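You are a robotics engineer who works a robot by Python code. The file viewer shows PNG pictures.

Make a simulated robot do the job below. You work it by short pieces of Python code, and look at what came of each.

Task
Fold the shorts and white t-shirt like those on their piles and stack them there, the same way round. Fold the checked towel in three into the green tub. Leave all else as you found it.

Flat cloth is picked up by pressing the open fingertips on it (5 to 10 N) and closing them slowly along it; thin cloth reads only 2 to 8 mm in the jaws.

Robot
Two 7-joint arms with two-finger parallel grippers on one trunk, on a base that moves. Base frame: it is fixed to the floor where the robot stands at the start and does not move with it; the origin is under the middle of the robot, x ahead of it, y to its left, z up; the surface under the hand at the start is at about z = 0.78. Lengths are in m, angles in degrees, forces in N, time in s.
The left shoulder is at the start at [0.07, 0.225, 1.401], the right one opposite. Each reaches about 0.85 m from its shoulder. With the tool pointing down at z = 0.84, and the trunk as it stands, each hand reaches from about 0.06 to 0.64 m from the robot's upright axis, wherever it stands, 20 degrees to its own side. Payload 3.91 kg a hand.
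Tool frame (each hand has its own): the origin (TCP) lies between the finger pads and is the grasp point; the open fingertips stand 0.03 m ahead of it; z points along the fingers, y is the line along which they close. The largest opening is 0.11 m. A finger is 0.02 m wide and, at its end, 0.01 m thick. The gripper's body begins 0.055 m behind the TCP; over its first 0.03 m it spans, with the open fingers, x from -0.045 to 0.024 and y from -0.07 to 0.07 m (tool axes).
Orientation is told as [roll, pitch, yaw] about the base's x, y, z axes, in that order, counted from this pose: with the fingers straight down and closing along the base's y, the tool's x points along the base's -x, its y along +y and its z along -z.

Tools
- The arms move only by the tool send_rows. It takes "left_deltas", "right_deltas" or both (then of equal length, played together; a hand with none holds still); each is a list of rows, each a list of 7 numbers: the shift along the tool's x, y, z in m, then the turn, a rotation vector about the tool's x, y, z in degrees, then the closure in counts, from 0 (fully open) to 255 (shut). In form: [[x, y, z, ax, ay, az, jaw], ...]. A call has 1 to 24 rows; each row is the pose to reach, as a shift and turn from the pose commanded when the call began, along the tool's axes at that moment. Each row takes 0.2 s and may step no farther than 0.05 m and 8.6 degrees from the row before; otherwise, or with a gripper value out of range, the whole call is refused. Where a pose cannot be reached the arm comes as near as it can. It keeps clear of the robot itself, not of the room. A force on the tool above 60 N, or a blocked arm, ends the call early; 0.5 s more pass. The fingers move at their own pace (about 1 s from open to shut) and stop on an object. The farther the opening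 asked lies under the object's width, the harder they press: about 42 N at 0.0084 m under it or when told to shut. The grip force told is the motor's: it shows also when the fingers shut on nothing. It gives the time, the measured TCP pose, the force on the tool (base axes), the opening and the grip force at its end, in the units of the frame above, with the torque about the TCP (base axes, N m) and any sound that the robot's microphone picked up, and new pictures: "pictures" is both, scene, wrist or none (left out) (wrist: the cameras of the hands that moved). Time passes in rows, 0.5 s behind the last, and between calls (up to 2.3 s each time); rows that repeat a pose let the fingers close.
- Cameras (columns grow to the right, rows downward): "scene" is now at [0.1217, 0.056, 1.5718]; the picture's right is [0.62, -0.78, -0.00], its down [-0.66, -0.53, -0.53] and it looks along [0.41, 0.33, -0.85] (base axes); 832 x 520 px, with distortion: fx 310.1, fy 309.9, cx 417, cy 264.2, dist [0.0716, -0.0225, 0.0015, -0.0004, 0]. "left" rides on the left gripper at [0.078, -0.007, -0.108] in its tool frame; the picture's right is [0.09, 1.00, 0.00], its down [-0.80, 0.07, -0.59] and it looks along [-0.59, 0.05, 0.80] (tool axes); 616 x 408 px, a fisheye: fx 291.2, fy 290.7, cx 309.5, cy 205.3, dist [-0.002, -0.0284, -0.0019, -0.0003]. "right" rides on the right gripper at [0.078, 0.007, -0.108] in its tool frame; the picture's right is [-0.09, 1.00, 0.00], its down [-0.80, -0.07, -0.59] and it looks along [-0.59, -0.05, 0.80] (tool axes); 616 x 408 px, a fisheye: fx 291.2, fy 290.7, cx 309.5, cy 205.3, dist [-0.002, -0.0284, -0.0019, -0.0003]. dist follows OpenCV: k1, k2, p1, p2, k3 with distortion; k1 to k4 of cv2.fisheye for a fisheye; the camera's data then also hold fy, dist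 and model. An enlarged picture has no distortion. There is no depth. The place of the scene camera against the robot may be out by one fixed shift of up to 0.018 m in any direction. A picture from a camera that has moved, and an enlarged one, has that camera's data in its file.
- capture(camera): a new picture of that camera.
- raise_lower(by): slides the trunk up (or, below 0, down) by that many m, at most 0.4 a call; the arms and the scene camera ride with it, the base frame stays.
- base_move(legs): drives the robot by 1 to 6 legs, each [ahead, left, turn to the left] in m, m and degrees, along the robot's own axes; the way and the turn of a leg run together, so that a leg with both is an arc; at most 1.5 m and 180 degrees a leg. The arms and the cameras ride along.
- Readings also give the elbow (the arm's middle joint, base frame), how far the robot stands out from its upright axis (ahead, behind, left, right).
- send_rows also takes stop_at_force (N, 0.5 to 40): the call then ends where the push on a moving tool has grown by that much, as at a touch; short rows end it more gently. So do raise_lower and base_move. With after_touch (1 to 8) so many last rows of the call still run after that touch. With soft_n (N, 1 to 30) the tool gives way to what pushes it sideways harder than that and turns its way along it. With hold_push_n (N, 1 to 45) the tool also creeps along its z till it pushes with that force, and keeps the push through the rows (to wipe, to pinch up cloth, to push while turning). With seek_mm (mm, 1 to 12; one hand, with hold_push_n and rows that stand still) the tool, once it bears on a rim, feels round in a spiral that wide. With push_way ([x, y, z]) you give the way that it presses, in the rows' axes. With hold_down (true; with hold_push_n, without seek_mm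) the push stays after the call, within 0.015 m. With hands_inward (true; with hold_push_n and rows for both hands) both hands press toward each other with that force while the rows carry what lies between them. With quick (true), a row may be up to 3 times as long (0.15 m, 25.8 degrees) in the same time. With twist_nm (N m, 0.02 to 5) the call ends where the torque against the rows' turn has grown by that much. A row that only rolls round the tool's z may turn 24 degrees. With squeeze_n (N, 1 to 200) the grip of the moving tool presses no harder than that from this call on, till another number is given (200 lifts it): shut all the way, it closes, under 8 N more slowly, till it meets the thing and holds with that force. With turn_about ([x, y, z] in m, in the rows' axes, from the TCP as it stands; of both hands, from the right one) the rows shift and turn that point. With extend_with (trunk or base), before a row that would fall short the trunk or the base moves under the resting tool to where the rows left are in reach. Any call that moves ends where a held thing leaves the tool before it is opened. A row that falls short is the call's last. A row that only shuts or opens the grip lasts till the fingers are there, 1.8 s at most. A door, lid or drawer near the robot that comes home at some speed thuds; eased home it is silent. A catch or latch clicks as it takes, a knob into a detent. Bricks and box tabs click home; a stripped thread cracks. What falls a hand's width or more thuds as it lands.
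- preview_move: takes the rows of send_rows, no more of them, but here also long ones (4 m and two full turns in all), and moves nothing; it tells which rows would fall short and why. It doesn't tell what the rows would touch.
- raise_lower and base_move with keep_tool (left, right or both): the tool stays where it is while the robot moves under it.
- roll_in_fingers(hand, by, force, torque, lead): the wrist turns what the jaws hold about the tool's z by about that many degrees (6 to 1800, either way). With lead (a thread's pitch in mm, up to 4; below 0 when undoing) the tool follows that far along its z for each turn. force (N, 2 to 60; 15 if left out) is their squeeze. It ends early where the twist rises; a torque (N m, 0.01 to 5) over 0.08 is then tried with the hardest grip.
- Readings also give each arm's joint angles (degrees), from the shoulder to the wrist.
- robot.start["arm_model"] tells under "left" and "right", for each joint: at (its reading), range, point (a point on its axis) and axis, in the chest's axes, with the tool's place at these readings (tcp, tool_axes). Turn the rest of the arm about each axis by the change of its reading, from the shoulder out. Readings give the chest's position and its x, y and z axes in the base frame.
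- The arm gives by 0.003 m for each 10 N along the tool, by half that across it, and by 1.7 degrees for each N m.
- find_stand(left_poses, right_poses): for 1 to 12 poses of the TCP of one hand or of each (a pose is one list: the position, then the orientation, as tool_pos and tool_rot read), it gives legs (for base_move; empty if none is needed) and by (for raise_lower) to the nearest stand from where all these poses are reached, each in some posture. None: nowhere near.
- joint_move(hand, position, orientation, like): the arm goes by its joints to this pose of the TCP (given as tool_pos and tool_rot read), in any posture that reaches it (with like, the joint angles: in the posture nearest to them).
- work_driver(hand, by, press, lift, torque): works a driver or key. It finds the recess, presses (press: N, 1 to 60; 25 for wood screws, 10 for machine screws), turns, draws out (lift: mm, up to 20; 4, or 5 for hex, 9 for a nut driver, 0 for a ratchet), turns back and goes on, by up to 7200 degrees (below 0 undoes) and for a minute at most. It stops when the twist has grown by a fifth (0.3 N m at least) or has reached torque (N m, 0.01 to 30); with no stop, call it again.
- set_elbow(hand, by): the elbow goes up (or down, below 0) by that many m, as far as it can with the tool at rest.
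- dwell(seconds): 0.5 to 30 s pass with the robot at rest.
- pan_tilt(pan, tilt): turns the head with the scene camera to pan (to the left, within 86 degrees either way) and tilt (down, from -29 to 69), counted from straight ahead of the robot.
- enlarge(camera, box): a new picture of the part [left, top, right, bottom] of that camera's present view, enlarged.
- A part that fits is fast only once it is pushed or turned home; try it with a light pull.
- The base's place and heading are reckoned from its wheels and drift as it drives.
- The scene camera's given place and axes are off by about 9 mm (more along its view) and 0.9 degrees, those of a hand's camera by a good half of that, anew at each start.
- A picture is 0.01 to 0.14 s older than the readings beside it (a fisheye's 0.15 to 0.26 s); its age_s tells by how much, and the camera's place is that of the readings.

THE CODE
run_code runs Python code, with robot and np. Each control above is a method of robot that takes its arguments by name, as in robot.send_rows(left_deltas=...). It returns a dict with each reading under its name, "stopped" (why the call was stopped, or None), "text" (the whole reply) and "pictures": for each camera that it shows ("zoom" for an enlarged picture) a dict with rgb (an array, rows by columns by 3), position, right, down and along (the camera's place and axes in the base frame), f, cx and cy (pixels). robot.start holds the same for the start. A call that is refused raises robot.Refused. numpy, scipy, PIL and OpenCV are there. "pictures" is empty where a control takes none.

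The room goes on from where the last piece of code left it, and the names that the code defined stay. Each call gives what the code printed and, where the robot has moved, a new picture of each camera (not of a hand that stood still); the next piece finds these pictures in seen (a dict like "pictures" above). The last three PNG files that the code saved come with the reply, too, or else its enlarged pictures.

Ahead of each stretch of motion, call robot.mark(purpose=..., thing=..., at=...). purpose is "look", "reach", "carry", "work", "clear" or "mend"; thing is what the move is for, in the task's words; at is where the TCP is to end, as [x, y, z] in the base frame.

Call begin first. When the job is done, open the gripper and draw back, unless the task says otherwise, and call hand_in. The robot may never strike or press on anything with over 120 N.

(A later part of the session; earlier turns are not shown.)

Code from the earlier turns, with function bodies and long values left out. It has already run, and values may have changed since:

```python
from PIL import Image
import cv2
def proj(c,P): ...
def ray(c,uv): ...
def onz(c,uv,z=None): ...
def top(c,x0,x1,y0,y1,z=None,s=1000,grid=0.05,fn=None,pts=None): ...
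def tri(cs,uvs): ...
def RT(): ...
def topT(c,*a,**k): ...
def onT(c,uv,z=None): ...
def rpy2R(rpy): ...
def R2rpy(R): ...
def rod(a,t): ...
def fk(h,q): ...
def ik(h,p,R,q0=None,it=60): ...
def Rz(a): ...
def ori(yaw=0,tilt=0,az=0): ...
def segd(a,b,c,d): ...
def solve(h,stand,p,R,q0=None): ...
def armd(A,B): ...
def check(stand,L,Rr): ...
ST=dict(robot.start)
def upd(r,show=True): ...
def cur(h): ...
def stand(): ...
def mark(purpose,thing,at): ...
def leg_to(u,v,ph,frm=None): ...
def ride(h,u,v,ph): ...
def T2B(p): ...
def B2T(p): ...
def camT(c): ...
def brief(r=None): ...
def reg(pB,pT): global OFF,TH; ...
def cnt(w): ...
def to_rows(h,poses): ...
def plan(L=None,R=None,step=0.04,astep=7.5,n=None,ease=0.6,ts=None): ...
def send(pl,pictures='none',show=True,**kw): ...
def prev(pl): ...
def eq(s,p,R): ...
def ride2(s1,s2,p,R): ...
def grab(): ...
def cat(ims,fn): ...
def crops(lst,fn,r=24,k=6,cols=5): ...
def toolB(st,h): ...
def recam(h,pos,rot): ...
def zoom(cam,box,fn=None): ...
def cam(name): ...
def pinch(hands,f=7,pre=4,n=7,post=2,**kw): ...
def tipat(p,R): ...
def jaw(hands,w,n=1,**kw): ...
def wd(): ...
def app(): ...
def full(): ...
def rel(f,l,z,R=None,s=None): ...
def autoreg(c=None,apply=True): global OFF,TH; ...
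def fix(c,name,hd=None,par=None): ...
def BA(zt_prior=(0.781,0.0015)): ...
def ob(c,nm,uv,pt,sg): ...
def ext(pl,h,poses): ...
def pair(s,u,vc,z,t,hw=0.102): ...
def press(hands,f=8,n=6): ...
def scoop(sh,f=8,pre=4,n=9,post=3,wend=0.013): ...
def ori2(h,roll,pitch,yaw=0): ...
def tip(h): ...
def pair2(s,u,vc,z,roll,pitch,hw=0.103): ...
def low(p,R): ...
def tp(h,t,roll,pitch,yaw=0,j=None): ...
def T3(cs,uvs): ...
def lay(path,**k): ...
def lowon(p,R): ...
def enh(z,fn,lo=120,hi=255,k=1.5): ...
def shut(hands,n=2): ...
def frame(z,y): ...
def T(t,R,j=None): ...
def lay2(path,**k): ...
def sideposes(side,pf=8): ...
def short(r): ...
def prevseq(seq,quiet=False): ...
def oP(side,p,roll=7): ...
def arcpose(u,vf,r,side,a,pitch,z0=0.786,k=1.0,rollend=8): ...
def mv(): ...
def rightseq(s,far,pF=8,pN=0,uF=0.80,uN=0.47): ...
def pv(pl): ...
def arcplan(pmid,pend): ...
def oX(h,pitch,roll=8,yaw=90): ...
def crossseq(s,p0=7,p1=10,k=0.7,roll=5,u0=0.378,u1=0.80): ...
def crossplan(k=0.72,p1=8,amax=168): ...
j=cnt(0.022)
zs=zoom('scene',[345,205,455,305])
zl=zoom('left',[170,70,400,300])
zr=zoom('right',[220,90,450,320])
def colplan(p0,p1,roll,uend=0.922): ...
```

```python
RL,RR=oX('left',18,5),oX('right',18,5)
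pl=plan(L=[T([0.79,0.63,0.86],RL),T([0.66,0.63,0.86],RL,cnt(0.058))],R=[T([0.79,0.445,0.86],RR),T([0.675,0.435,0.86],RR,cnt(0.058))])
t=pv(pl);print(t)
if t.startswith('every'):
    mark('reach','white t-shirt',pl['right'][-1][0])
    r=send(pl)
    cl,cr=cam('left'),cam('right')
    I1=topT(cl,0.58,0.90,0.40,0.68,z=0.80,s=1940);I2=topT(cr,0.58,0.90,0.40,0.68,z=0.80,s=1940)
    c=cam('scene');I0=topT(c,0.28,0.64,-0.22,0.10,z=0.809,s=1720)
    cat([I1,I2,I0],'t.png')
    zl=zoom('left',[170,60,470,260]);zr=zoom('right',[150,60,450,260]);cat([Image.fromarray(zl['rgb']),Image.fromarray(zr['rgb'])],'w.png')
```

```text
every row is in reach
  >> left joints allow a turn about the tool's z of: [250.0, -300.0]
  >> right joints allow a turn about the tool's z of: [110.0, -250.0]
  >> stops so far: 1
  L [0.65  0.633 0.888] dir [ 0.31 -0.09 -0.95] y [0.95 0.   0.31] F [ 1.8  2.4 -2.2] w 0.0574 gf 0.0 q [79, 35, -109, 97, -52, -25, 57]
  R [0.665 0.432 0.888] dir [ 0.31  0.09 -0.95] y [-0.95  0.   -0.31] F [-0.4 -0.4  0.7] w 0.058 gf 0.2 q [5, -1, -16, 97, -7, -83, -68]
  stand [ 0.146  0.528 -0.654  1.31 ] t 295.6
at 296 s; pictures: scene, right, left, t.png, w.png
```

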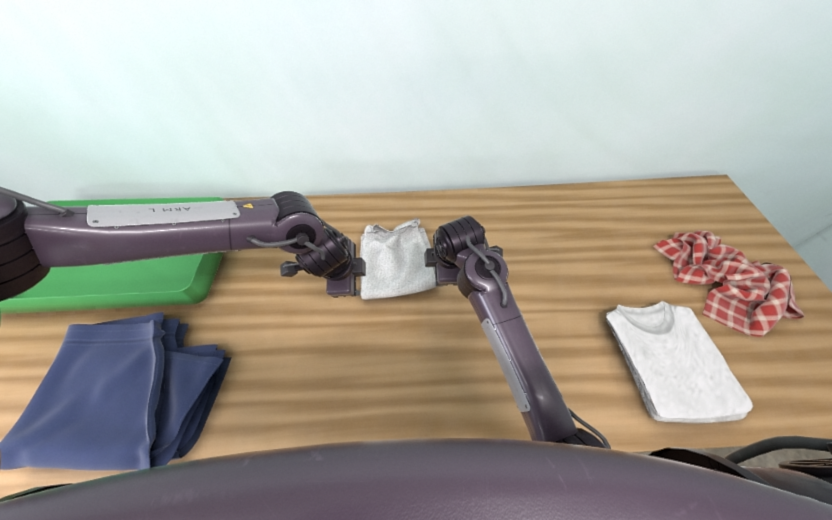

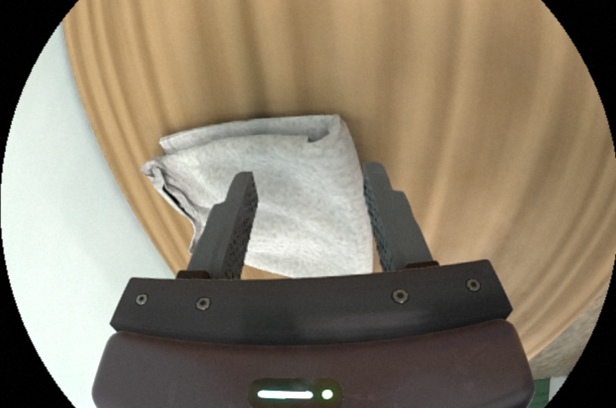

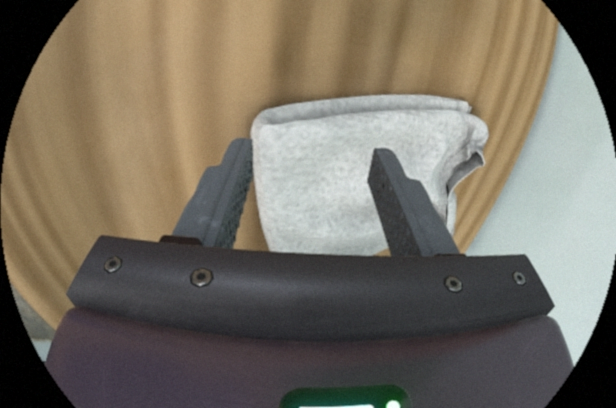

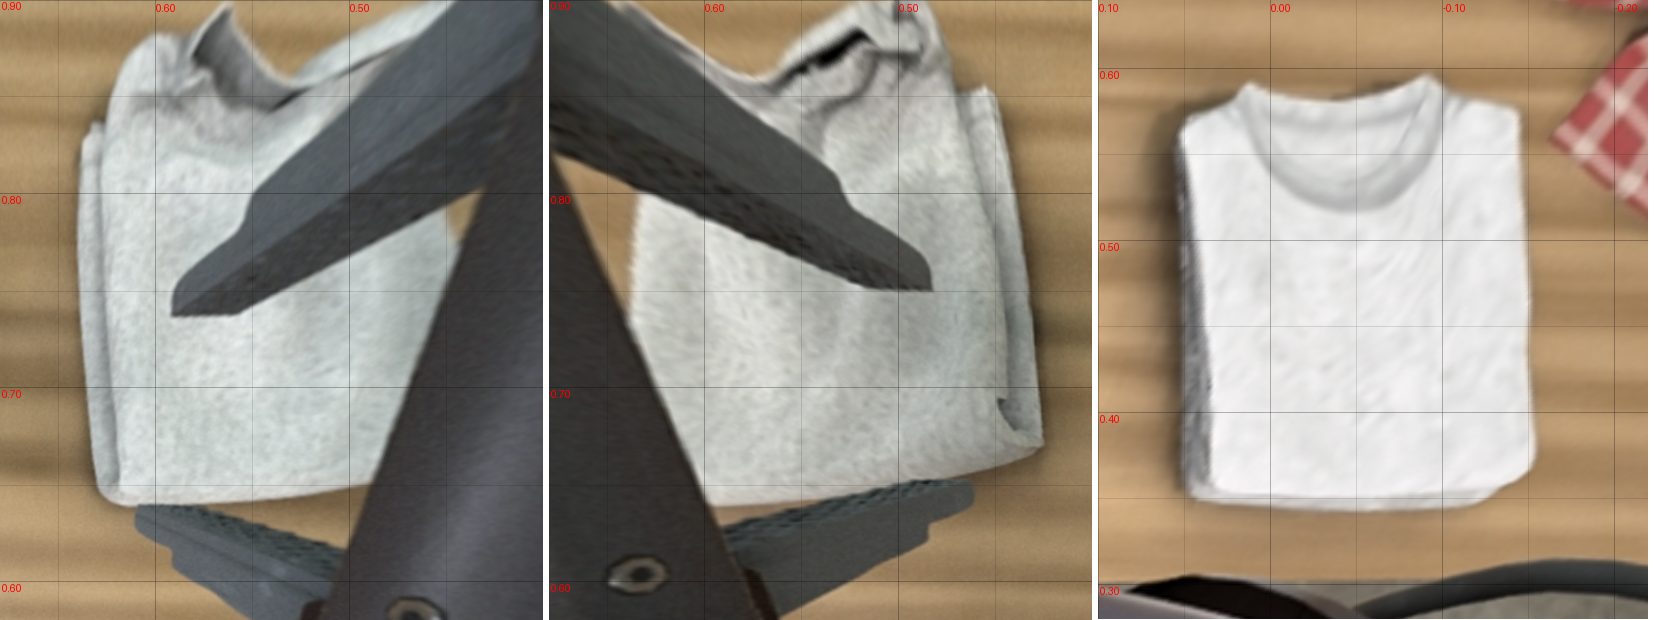

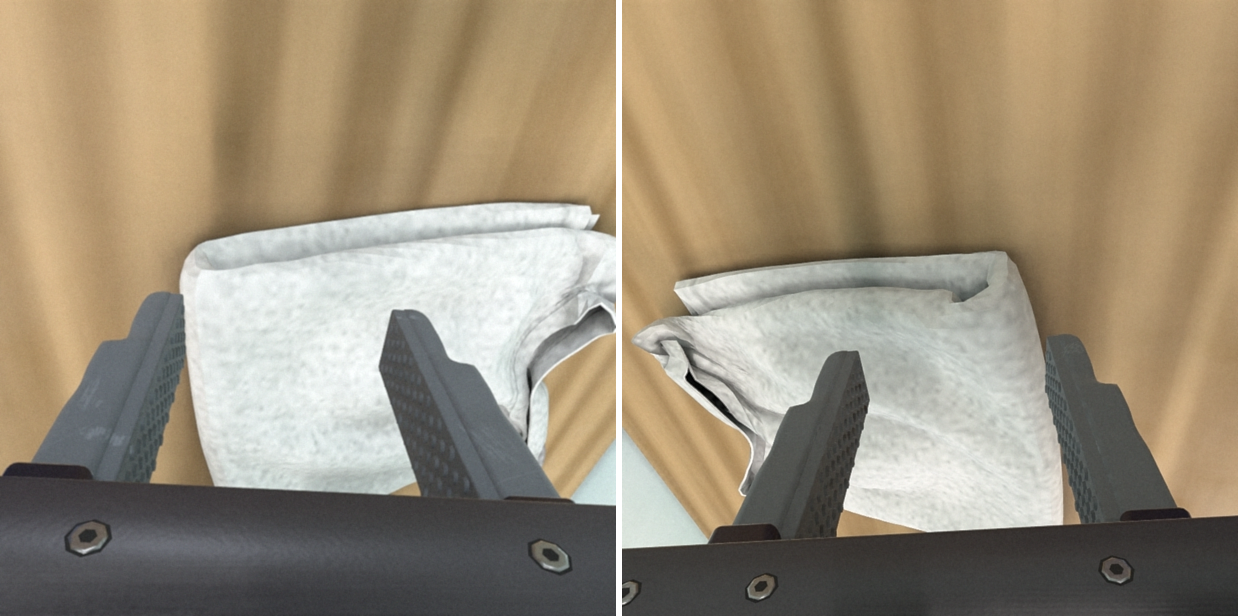

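```python
RL,RR=Rz(3)@oX('left',17,4),Rz(8)@oX('right',17,4)
tL=[0.660,0.600,0.799];tR=[0.679,0.462,0.799]
pl=plan(L=[T([0.66,0.603,0.83],RL),T(tL,RL)],R=[T([0.679,0.459,0.83],RR),T(tR,RR)],step=0.02)
t=pv(pl);print(t)
if t.startswith('every'):
    mark('reach','white t-shirt',tipat(tR,RR))
    r=send(pl)
    if not r['stopped']:
        r=scoop({'left':[0.014,0,-0.004],'right':[0.014,0.002,-0.004]},f=8,pre=8,n=9,wend=0.016)
        print(tip('left').round(3),tip('right').round(3))
        zl=zoom('left',[150,30,470,242]);zr=zoom('right',[150,50,470,262]);cat([Image.fromarray(zl['rgb']),Image.fromarray(zr['rgb'])],'w.png')
```

```text
every row is in reach
  >> left joints allow a turn about the tool's z of: [250.0, -270.0]
  >> right joints allow a turn about the tool's z of: [50.0, -240.0]
  >> stops so far: 1
  L [0.651 0.601 0.828] dir [ 0.3  -0.05 -0.95] y [0.95 0.05 0.3 ] F [ 1.6  1.  -1.4] w 0.0574 gf 0.0 q [72, 25, -110, 85, -49, -27, 58]
  R [0.67  0.459 0.828] dir [ 0.28  0.11 -0.95] y [-0.95 -0.13 -0.29] F [-0.7 -0.2  0.9] w 0.058 gf 0.1 q [8, -1, -19, 85, -9, -75, -71]
  stand [ 0.146  0.528 -0.654  1.31 ] t 296.9
  >> left joints allow a turn about the tool's z of: [250.0, -260.0]
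  >> right joints allow a turn about the tool's z of: [40.0, -240.0]
  >> stops so far: 1
  L [0.67  0.599 0.816] dir [ 0.3  -0.06 -0.95] y [0.95 0.05 0.3 ] F [1.  0.6 7.5] w 0.0087 gf 32.4 q [71, 22, -109, 78, -47, -25, 54]
  R [0.688 0.462 0.817] dir [ 0.28  0.11 -0.95] y [-0.95 -0.13 -0.3 ] F [-1.2  0.2  8.2] w 0.0078 gf 29.6 q [12, -2, -19, 78, -9, -72, -71]
  stand [ 0.146  0.528 -0.654  1.31 ] t 301.5
[0.679 0.597 0.787] [0.697 0.466 0.789]
at 302 s; pictures: scene, right, left, w.png
```

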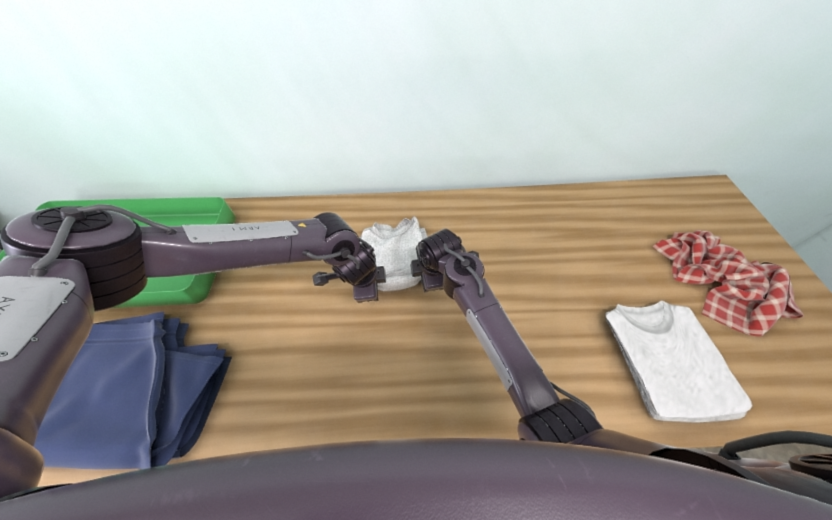

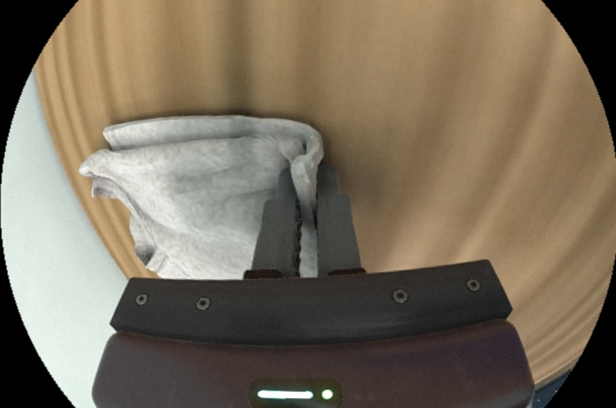

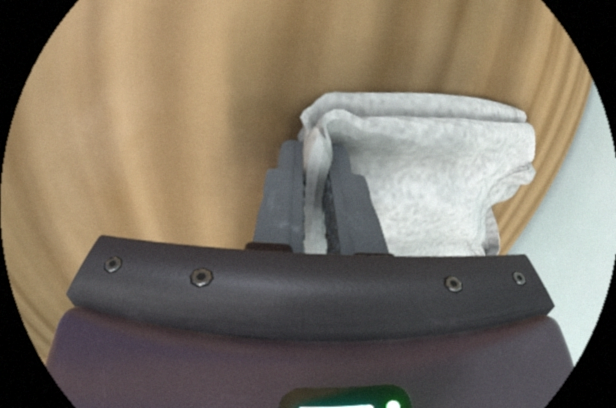

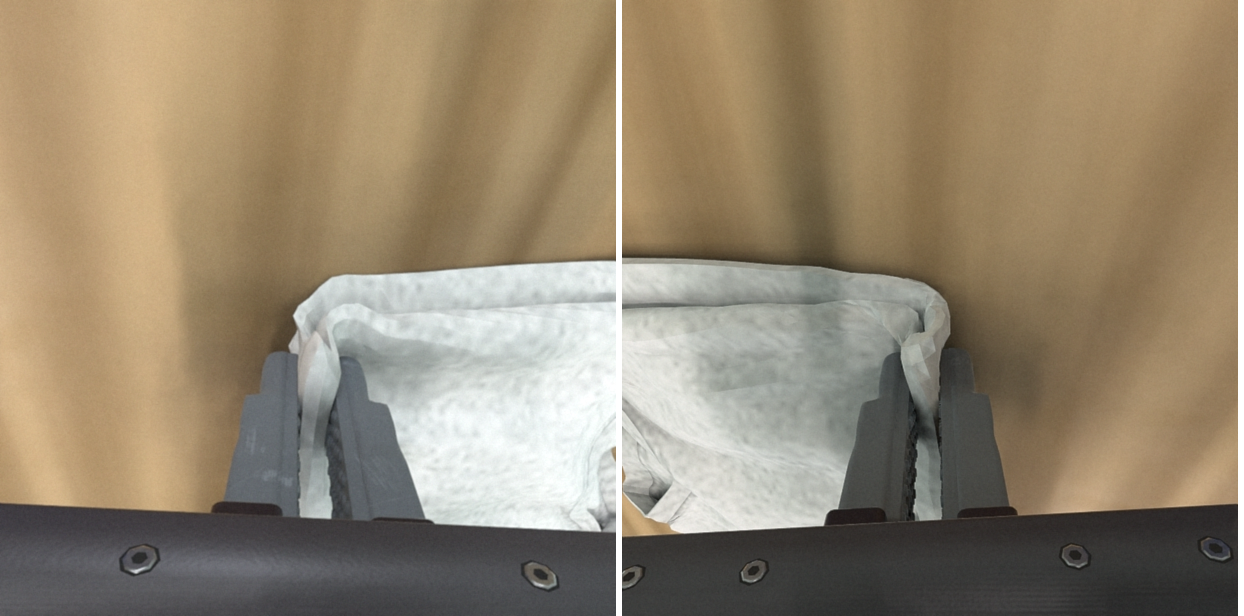

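```python
cl,cr=cam('left'),cam('right')
I1=topT(cl,0.62,0.92,0.40,0.68,z=0.80,s=1940,pts=[tip('left')]);I2=topT(cr,0.62,0.92,0.40,0.68,z=0.80,s=1940,pts=[tip('right')])
cat([I1,I2],'t.png')
def pk(u,v,z,pitch,dyaw=-4,roll=4):
    """both hands, as gripped, with the grip's middle at (u,v,z), turned by dyaw"""
    Q=Rz(dyaw);d=Q@np.array([-0.009,0.0655,0])
    return (T(np.array([u,v,z])+d,Rz(3+dyaw)@oX('left',pitch,roll))[:2],T(np.array([u,v,z])-d,Rz(8+dyaw)@oX('right',pitch,roll))[:2])
for s in [(-0.05,0.12,0,1.31),(-0.10,0.12,0,1.31),(-0.08,0.15,-15,1.31),(-0.12,0.15,-15,1.31),(-0.05,0.15,-20,1.31)]:
    s0=stand()
    seq=[(s0,)+pk(0.66,0.53,0.9,30),(s0,)+pk(0.64,0.53,1.03,50),(s,)+pk(0.55,-0.055,1.03,50),(s,)+pk(0.48,-0.055,0.96,55),(s,)+pk(0.41,-0.055,0.88,60),(s,)+pk(0.385,-0.055,0.825,62),(s,)+pk(0.33,-0.055,0.84,62)]
    print(s,prevseq(seq,True)['text'][:300])
print([ (k,v) for k,v in ST.items() if 'stands' in k])
```

```text
(-0.05, 0.12, 0, 1.31) every row is in reach
(-0.1, 0.12, 0, 1.31) every row is in reach
(-0.08, 0.15, -15, 1.31) every row is in reach
(-0.12, 0.15, -15, 1.31) every row is in reach
(-0.05, 0.15, -20, 1.31) every row is in reach
[('stands out', [0.58, 0.26, 0.4, 0.28])]
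at 302 s; pictures: scene, t.png
```

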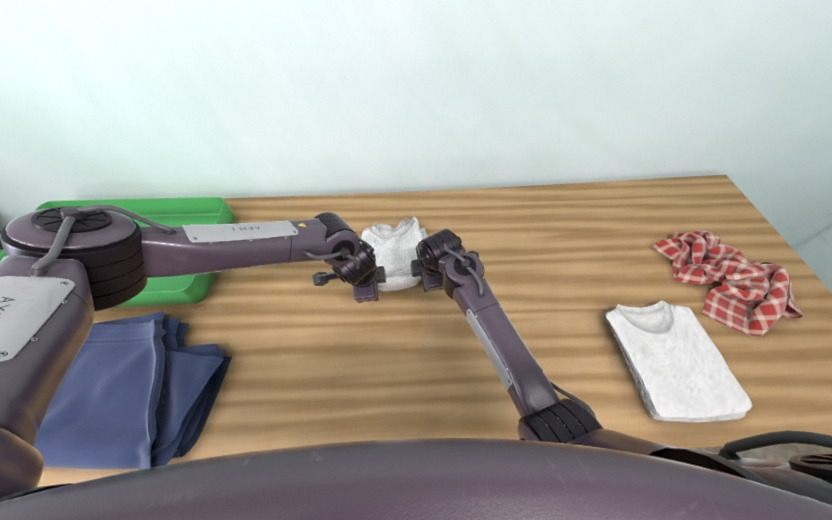

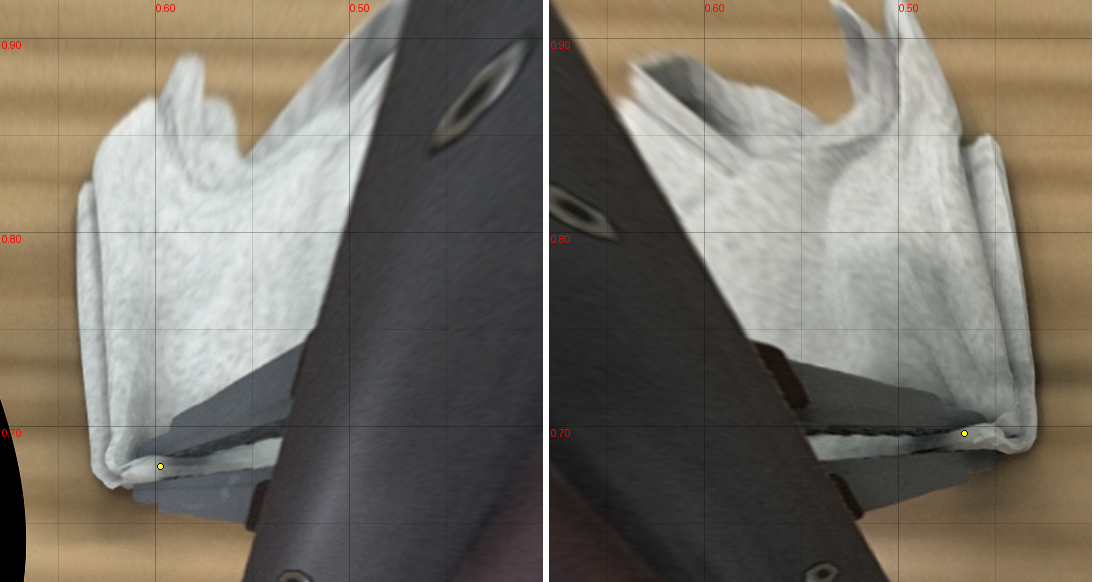

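```python
s4=(-0.03,0.12,0,1.31)
tgt=pk(0.53,-0.055,1.02,52)
way=[pk(0.70,0.531,0.84,25,0),pk(0.73,0.53,0.93,38,-1),pk(0.73,0.50,1.0,48,-3),(eq(s4,*tgt[0]),eq(s4,*tgt[1]))]
pl=plan(L=[w[0] for w in way],R=[w[1] for w in way],step=0.03)
t=pv(pl);print(t)
if t.startswith('every'):
    mark('carry','white t-shirt',pk(0.385,-0.055,0.825,62)[1][0])
    r=send(pl)
    zl=zoom('left',[0,0,616,408]);zr=zoom('right',[0,0,616,408]);cat([Image.fromarray(zl['rgb']),Image.fromarray(zr['rgb'])],'w.png')
```

```text
every row is in reach
  >> left joints allow a turn about the tool's z of: [140.0, -260.0]
  >> right joints allow a turn about the tool's z of: [0.0, -170.0]
  >> stops so far: 1
  L [0.677 0.416 1.032] dir [ 0.78 -0.09 -0.62] y [ 0.62 -0.02  0.78] F [ 3.1  0.3 -2.6] w 0.008 gf 29.5 q [81, 0, -96, 89, -71, -60, 77]
  R [0.685 0.277 1.035] dir [ 0.78  0.11 -0.62] y [-0.62 -0.04 -0.78] F [-0.7 -0.4 -1.9] w 0.007 gf 26.8 q [0, -9, 21, 121, -44, -65, -72]
  stand [ 0.146  0.528 -0.654  1.31 ] t 305.3
at 305 s; pictures: scene, right, left, w.png
```

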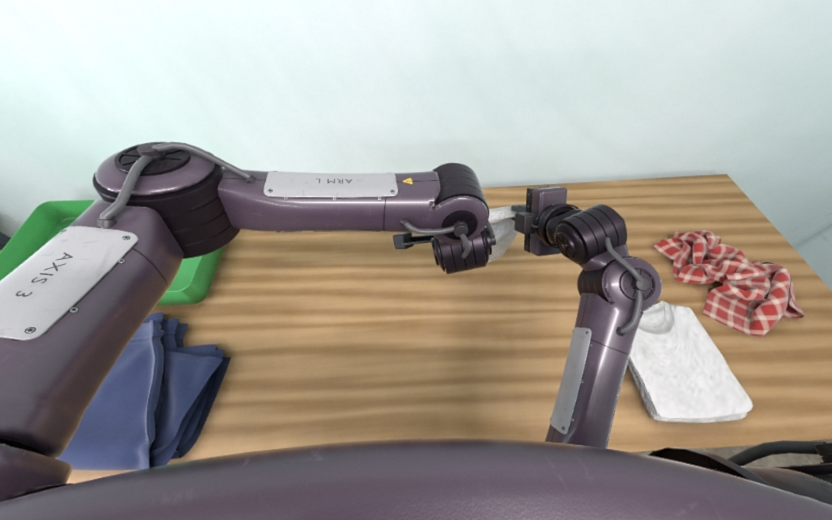

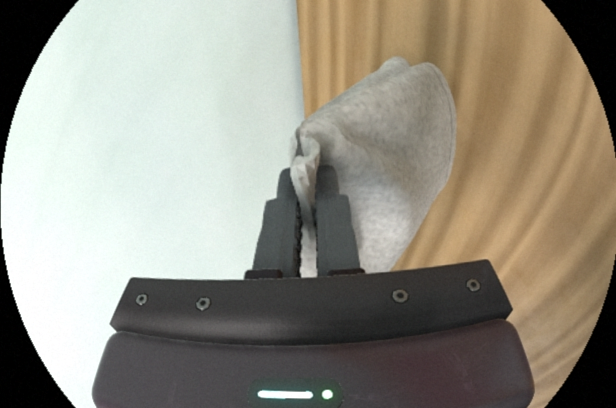

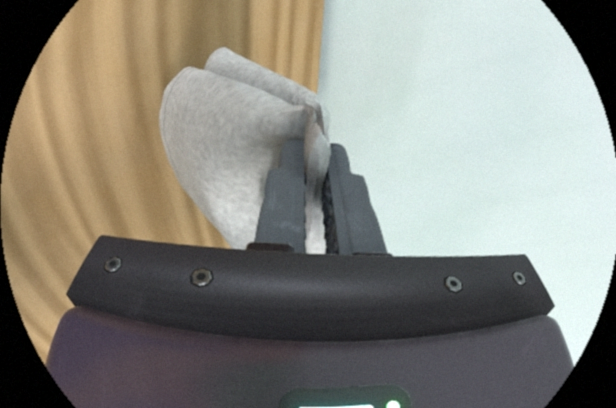

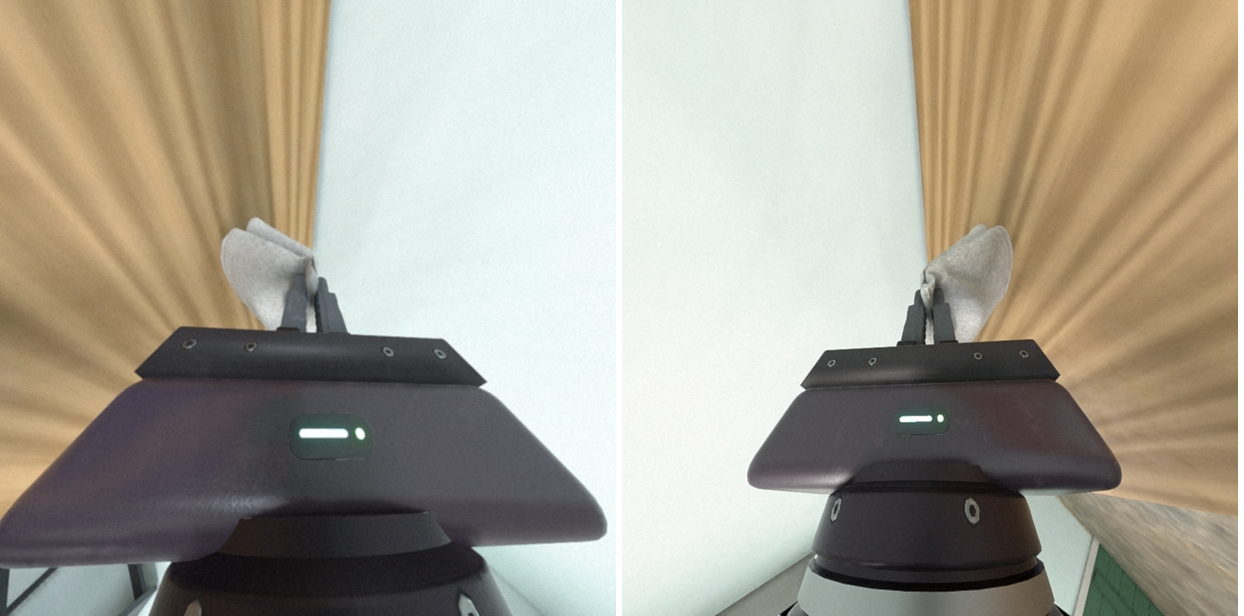

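```python
upd(robot.base_move(legs=[leg_to(*s4[:3])]))
autoreg()
print(tip('left').round(3),tip('right').round(3))
c=cam('scene');cl,cr=cam('left'),cam('right')
I0=topT(c,0.28,0.64,-0.22,0.10,z=0.809,s=1720);I1=topT(cl,0.28,0.64,-0.22,0.10,z=0.809,s=1720);I2=topT(cr,0.28,0.64,-0.22,0.10,z=0.809,s=1720)
cat([I0,I1,I2],'t.png')
zl=zoom('left',[60,20,360,260]);zr=zoom('right',[260,20,560,260]);cat([Image.fromarray(zl['rgb']),Image.fromarray(zr['rgb'])],'w.png')
```

```text
>> stops so far: 1
  L [0.498 0.013 1.032] dir [ 0.78 -0.08 -0.62] y [ 0.62 -0.02  0.78] F [ 2.5  0.6 -4.1] w 0.008 gf 29.1 q [81, 0, -96, 89, -71, -60, 77]
  R [ 0.506 -0.125  1.035] dir [ 0.78  0.12 -0.62] y [-0.62 -0.04 -0.78] F [ 0.8 -0.5 -0.9] w 0.007 gf 27.3 q [0, -9, 21, 121, -44, -65, -72]
  stand [-0.029  0.123 -0.054  1.31 ] t 309.4
edge pts 239 v range -0.5 0.69 angle 0.08 u at robot 1.0341
stand [-0.031  0.123 -0.132  1.31 ]
[0.52  0.01  1.014] [ 0.527 -0.123  1.016]
at 310 s; pictures: scene, right, left, t.png, w.png
```

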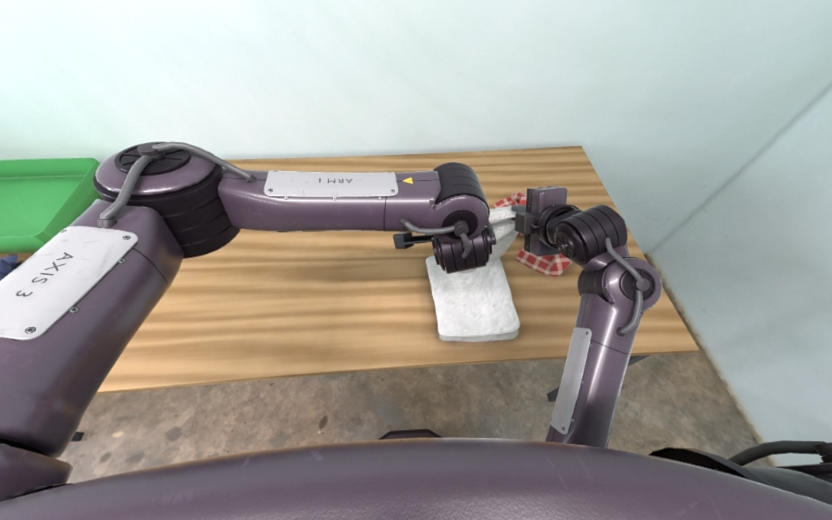

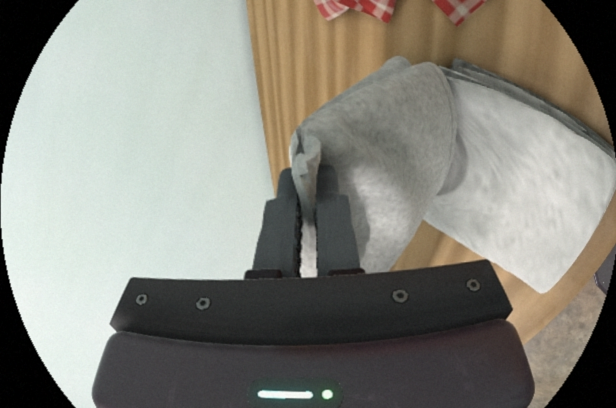

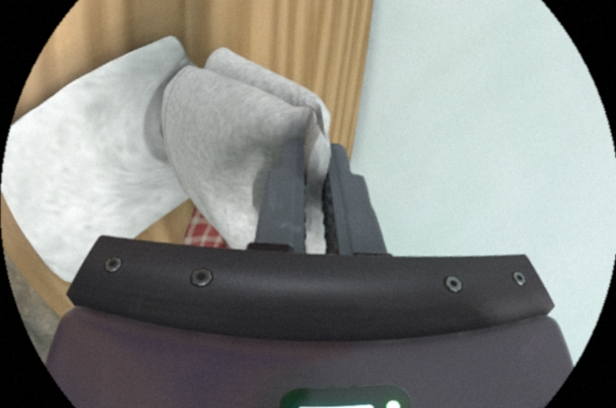

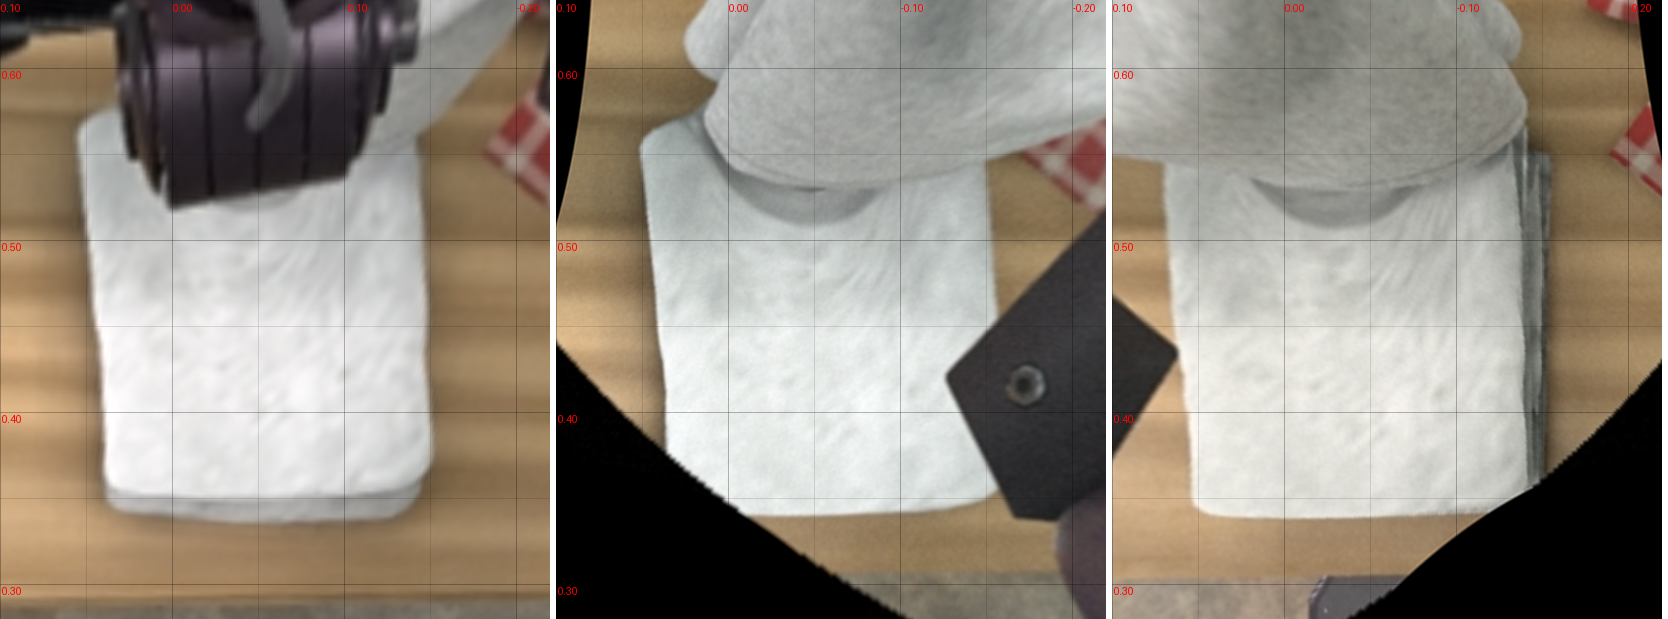

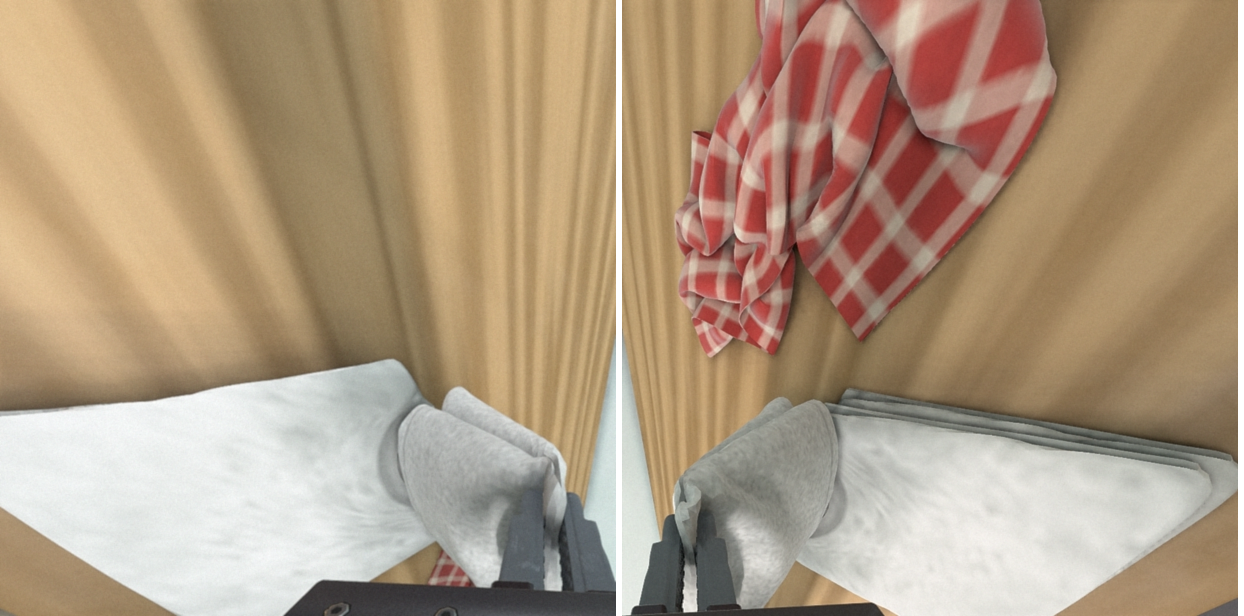

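```python
def best_z(ca,cb,u0,u1,v0,v1,zs_):
    out=[]
    for z in zs_:
        a=np.asarray(topT(ca,u0,u1,v0,v1,z=z,s=1500,grid=0).convert('L')).astype(np.float32);b=np.asarray(topT(cb,u0,u1,v0,v1,z=z,s=1500,grid=0).convert('L')).astype(np.float32)
        f=lambda x:cv2.GaussianBlur(x,(0,0),2)-cv2.GaussianBlur(x,(0,0),12)
        a,b=f(a),f(b);out.append((a*b).sum()/np.sqrt((a*a).sum()*(b*b).sum()))
    return out
import cv2
zs_=np.arange(0.80,0.84,0.003)
print(np.c_[zs_,best_z(cl,cr,0.37,0.50,-0.10,0.02,zs_)].round(3).T)
zl=zoom('left',[130,20,330,220]);zr=zoom('right',[300,20,500,220]);cat([Image.fromarray(zl['rgb']),Image.fromarray(zr['rgb'])],'w.png')
# hem's middle: nearest point of the hem curve in both top views
for z in (0.84,0.86,0.88):
    cat([topT(cl,0.48,0.66,-0.2,0.08,z=z,s=1500),topT(cr,0.48,0.66,-0.2,0.08,z=z,s=1500)],f'h{int(z*100)}.png')
ims=[Image.open(f'h{k}.png') for k in (84,86,88)];I=Image.new('RGB',(ims[0].width,sum(i.height for i in ims)))
for k,i in enumerate(ims):I.paste(i,(0,k*i.height))
I.save('h.png')
```

```text
[[0.8   0.803 0.806 0.809 0.812 0.815 0.818 0.821 0.824 0.827 0.83  0.833
  0.836 0.839]
 [0.089 0.084 0.061 0.062 0.053 0.048 0.219 0.598 0.754 0.492 0.243 0.166
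  0.154 0.159]]
at 310 s; pictures: h86.png, h88.png, h.png
```

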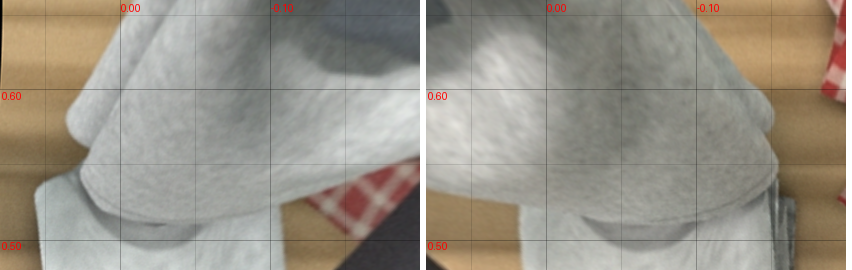

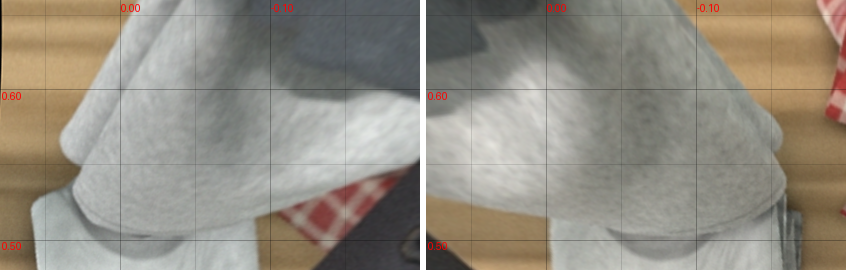

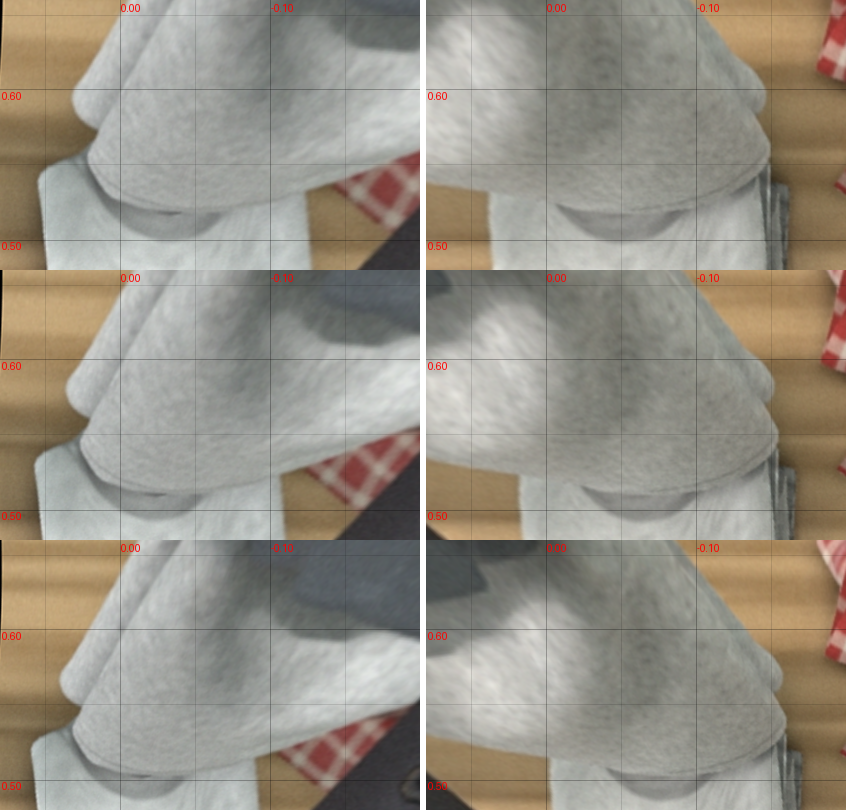

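View /workdir/runs/start0/h.png

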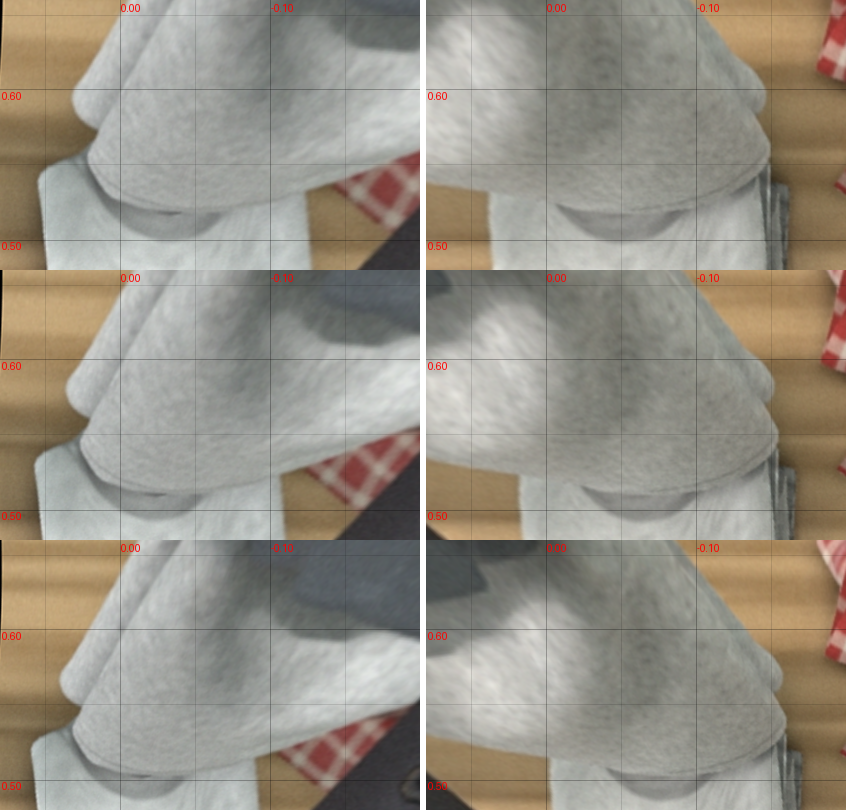

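```python
vl=lambda u:-0.055+(u-0.37)*0.05
way=[pk(u,vl(u),z,p,-1.5) for u,z,p in [(0.535,1.01,60),(0.515,0.985,64),(0.475,0.95,67),(0.432,0.905,68),(0.402,0.868,68)]]
pl=plan(L=[w[0] for w in way],R=[w[1] for w in way],step=0.018)
fin=[pk(0.384,vl(0.384),0.84,68,-1.5),pk(0.32,vl(0.32),0.845,68,-1.5)]
t=pv(ext(pl,0,{'left':[f[0] for f in fin],'right':[f[1] for f in fin]}));print(t)
if t.startswith('every'):
    r=send(pl)
    print(tip('left').round(3),tip('right').round(3))
    c=cam('scene');cl,cr=cam('left'),cam('right')
    I0=topT(c,0.28,0.66,-0.22,0.10,z=0.835,s=1620);I1=topT(cl,0.28,0.66,-0.22,0.10,z=0.83,s=1620);I2=topT(cr,0.28,0.66,-0.22,0.10,z=0.83,s=1620)
    cat([I0,I1,I2],'t.png')
    zl=zoom('left',[130,0,430,240]);zr=zoom('right',[190,0,490,240]);cat([Image.fromarray(zl['rgb']),Image.fromarray(zr['rgb'])],'w.png')
```

```text
every row is in reach
  >> left joints allow a turn about the tool's z of: [100.0, -200.0]
  >> right joints allow a turn about the tool's z of: [0.0, -120.0]
  >> stops so far: 1
  L [0.367 0.014 0.88 ] dir [ 0.93 -0.05 -0.37] y [0.38 0.01 0.93] F [ 4.9  1.  -1.6] w 0.008 gf 28.1 q [59, -10, -121, 81, -56, -95, 87]
  R [ 0.381 -0.124  0.879] dir [ 0.91  0.17 -0.37] y [-0.37 -0.04 -0.93] F [ 1.4  1.3 -0.5] w 0.007 gf 26.8 q [-35, -8, 19, 112, -31, -8, -91]
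  stand [-0.031  0.123 -0.132  1.31 ] t 313.3
[0.394 0.012 0.868] [ 0.409 -0.119  0.868]
at 313 s; pictures: scene, right, left, t.png, w.png
```

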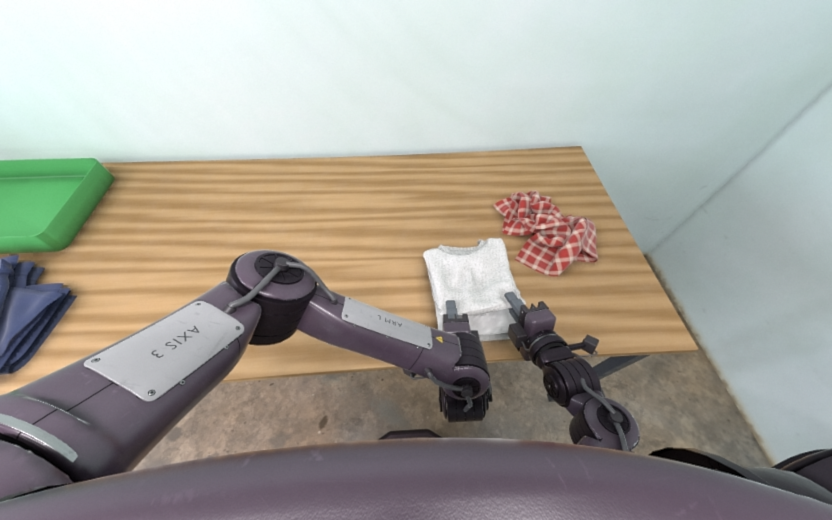

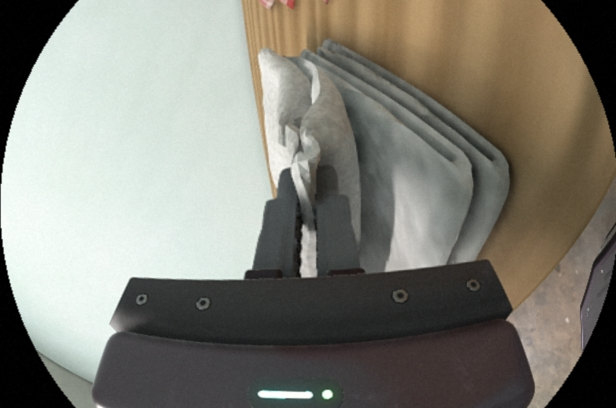

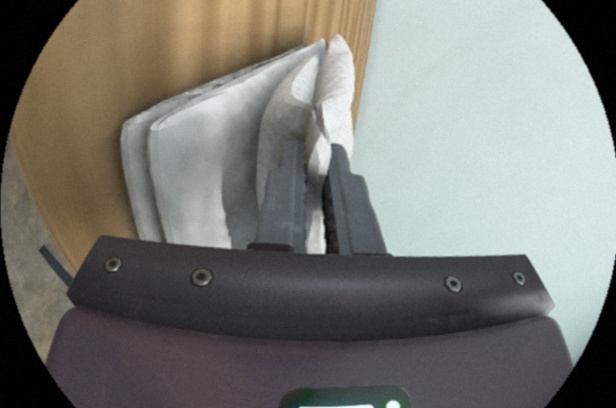

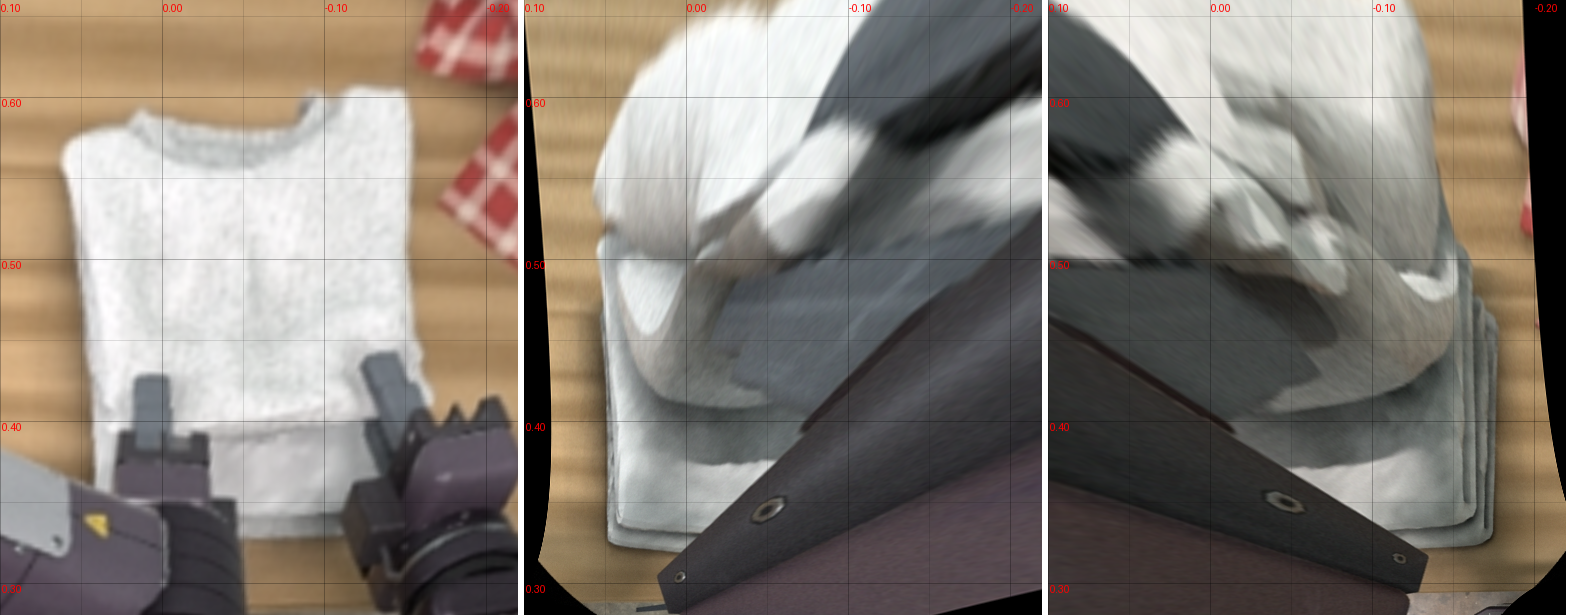

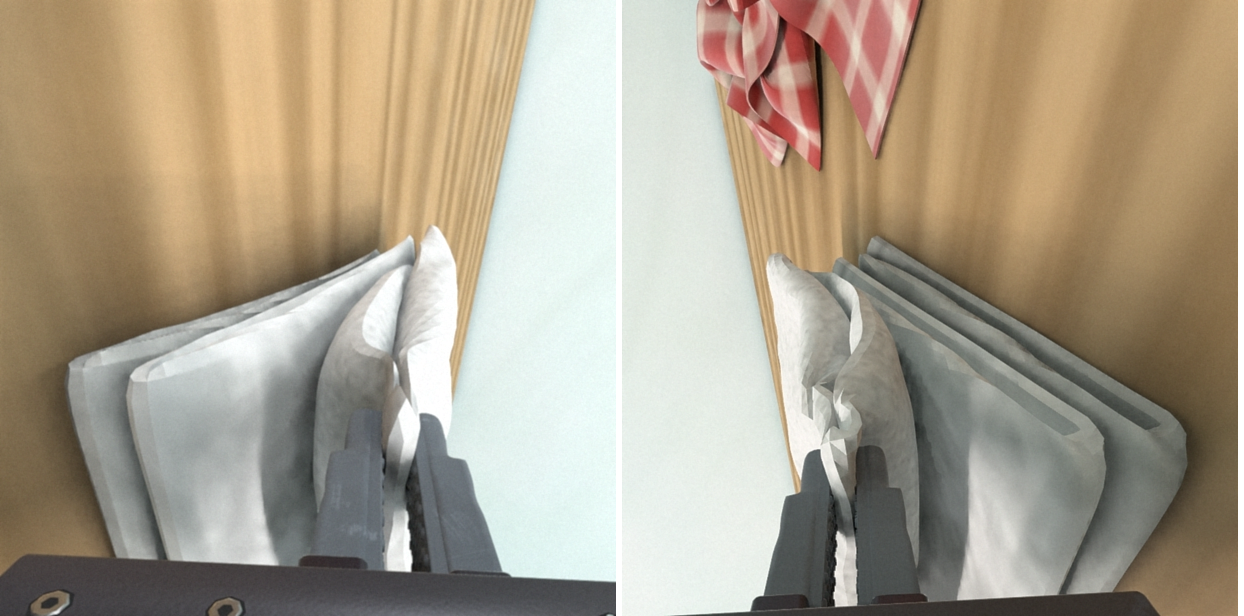

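```python
RL,RR=cur('left')[1],Rz(-2)@cur('right')[1]
pl=plan(L=[T([0.381,0.011,0.853],RL),T([0.373,0.010,0.840],RL)],R=[T([0.392,-0.120,0.853],RR),T([0.382,-0.1215,0.840],RR)],step=0.012)
j=cnt(0.024)
wayL=[T([0.373,0.010,0.845],RL,j),T([0.345,0.011,0.843],RL,j),T([0.31,0.013,0.85],RL,j)];wayR=[T([0.382,-0.1215,0.845],RR,j),T([0.352,-0.125,0.843],RR,j),T([0.315,-0.13,0.85],RR,j)]
t=pv({'left':pl['left']+wayL,'right':pl['right']+wayR});print(t)
if t.startswith('every'):
    r=send(pl)
    if not r['stopped']:
        mark('clear','white t-shirt',wayR[-1][0])
        p2=plan(L=wayL[1:],R=wayR[1:],step=0.016)
        pl2={'left':[wayL[0]]*3+[(p+[0,0,0.002],R,j) for p,R,_ in p2['left']],'right':[wayR[0]]*3+[(p+[0,0,0.002],R,j) for p,R,_ in p2['right']]}
        r=send(pl2)
    c=cam('scene');cl,cr=cam('left'),cam('right')
    I0=topT(c,0.28,0.66,-0.22,0.10,z=0.845,s=1620);I0.save('t.png')
    zl=zoom('left',[130,0,430,240]);zr=zoom('right',[190,0,490,240]);cat([Image.fromarray(zl['rgb']),Image.fromarray(zr['rgb'])],'w.png')
    zs=zoom('scene',[395,225,565,360],'s.png')
```

```text
every row is in reach
  >> left joints allow a turn about the tool's z of: [20.0, -170.0]
  >> right joints allow a turn about the tool's z of: [10.0, -120.0]
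  >> stops so far: 1
  L [0.345 0.012 0.851] dir [ 0.93 -0.05 -0.37] y [0.38 0.01 0.93] F [ 5.2  1.2 -2.7] w 0.008 gf 28.7 q [56, -14, -126, 77, -54, -95, 89]
  R [ 0.355 -0.125  0.851] dir [ 0.92  0.14 -0.37] y [-0.37 -0.03 -0.93] F [ 1.6 -1.7 -0.2] w 0.007 gf 26.5 q [-38, -7, 17, 109, -27, -2, -93]
  stand [-0.031  0.123 -0.132  1.31 ] t 314.6
  >> left joints allow a turn about the tool's z of: [30.0, -140.0]
  >> right joints allow a turn about the tool's z of: [10.0, -110.0]
  >> stops so far: 1
  L [0.283 0.014 0.863] dir [ 0.93 -0.05 -0.38] y [0.38 0.01 0.93] F [ 3.7  0.9 -1.8] w 0.0239 gf 0.1 q [46, -10, -120, 83, -58, -108, 87]
  R [ 0.287 -0.134  0.864] dir [ 0.92  0.14 -0.37] y [-0.37 -0.03 -0.93] F [1.5 0.7 0.1] w 0.0241 gf 0.1 q [-50, -8, 19, 115, -29, 5, -92]
  stand [-0.031  0.123 -0.132  1.31 ] t 316.8
at 317 s; pictures: scene, right, left, t.png, w.png, s.png
```

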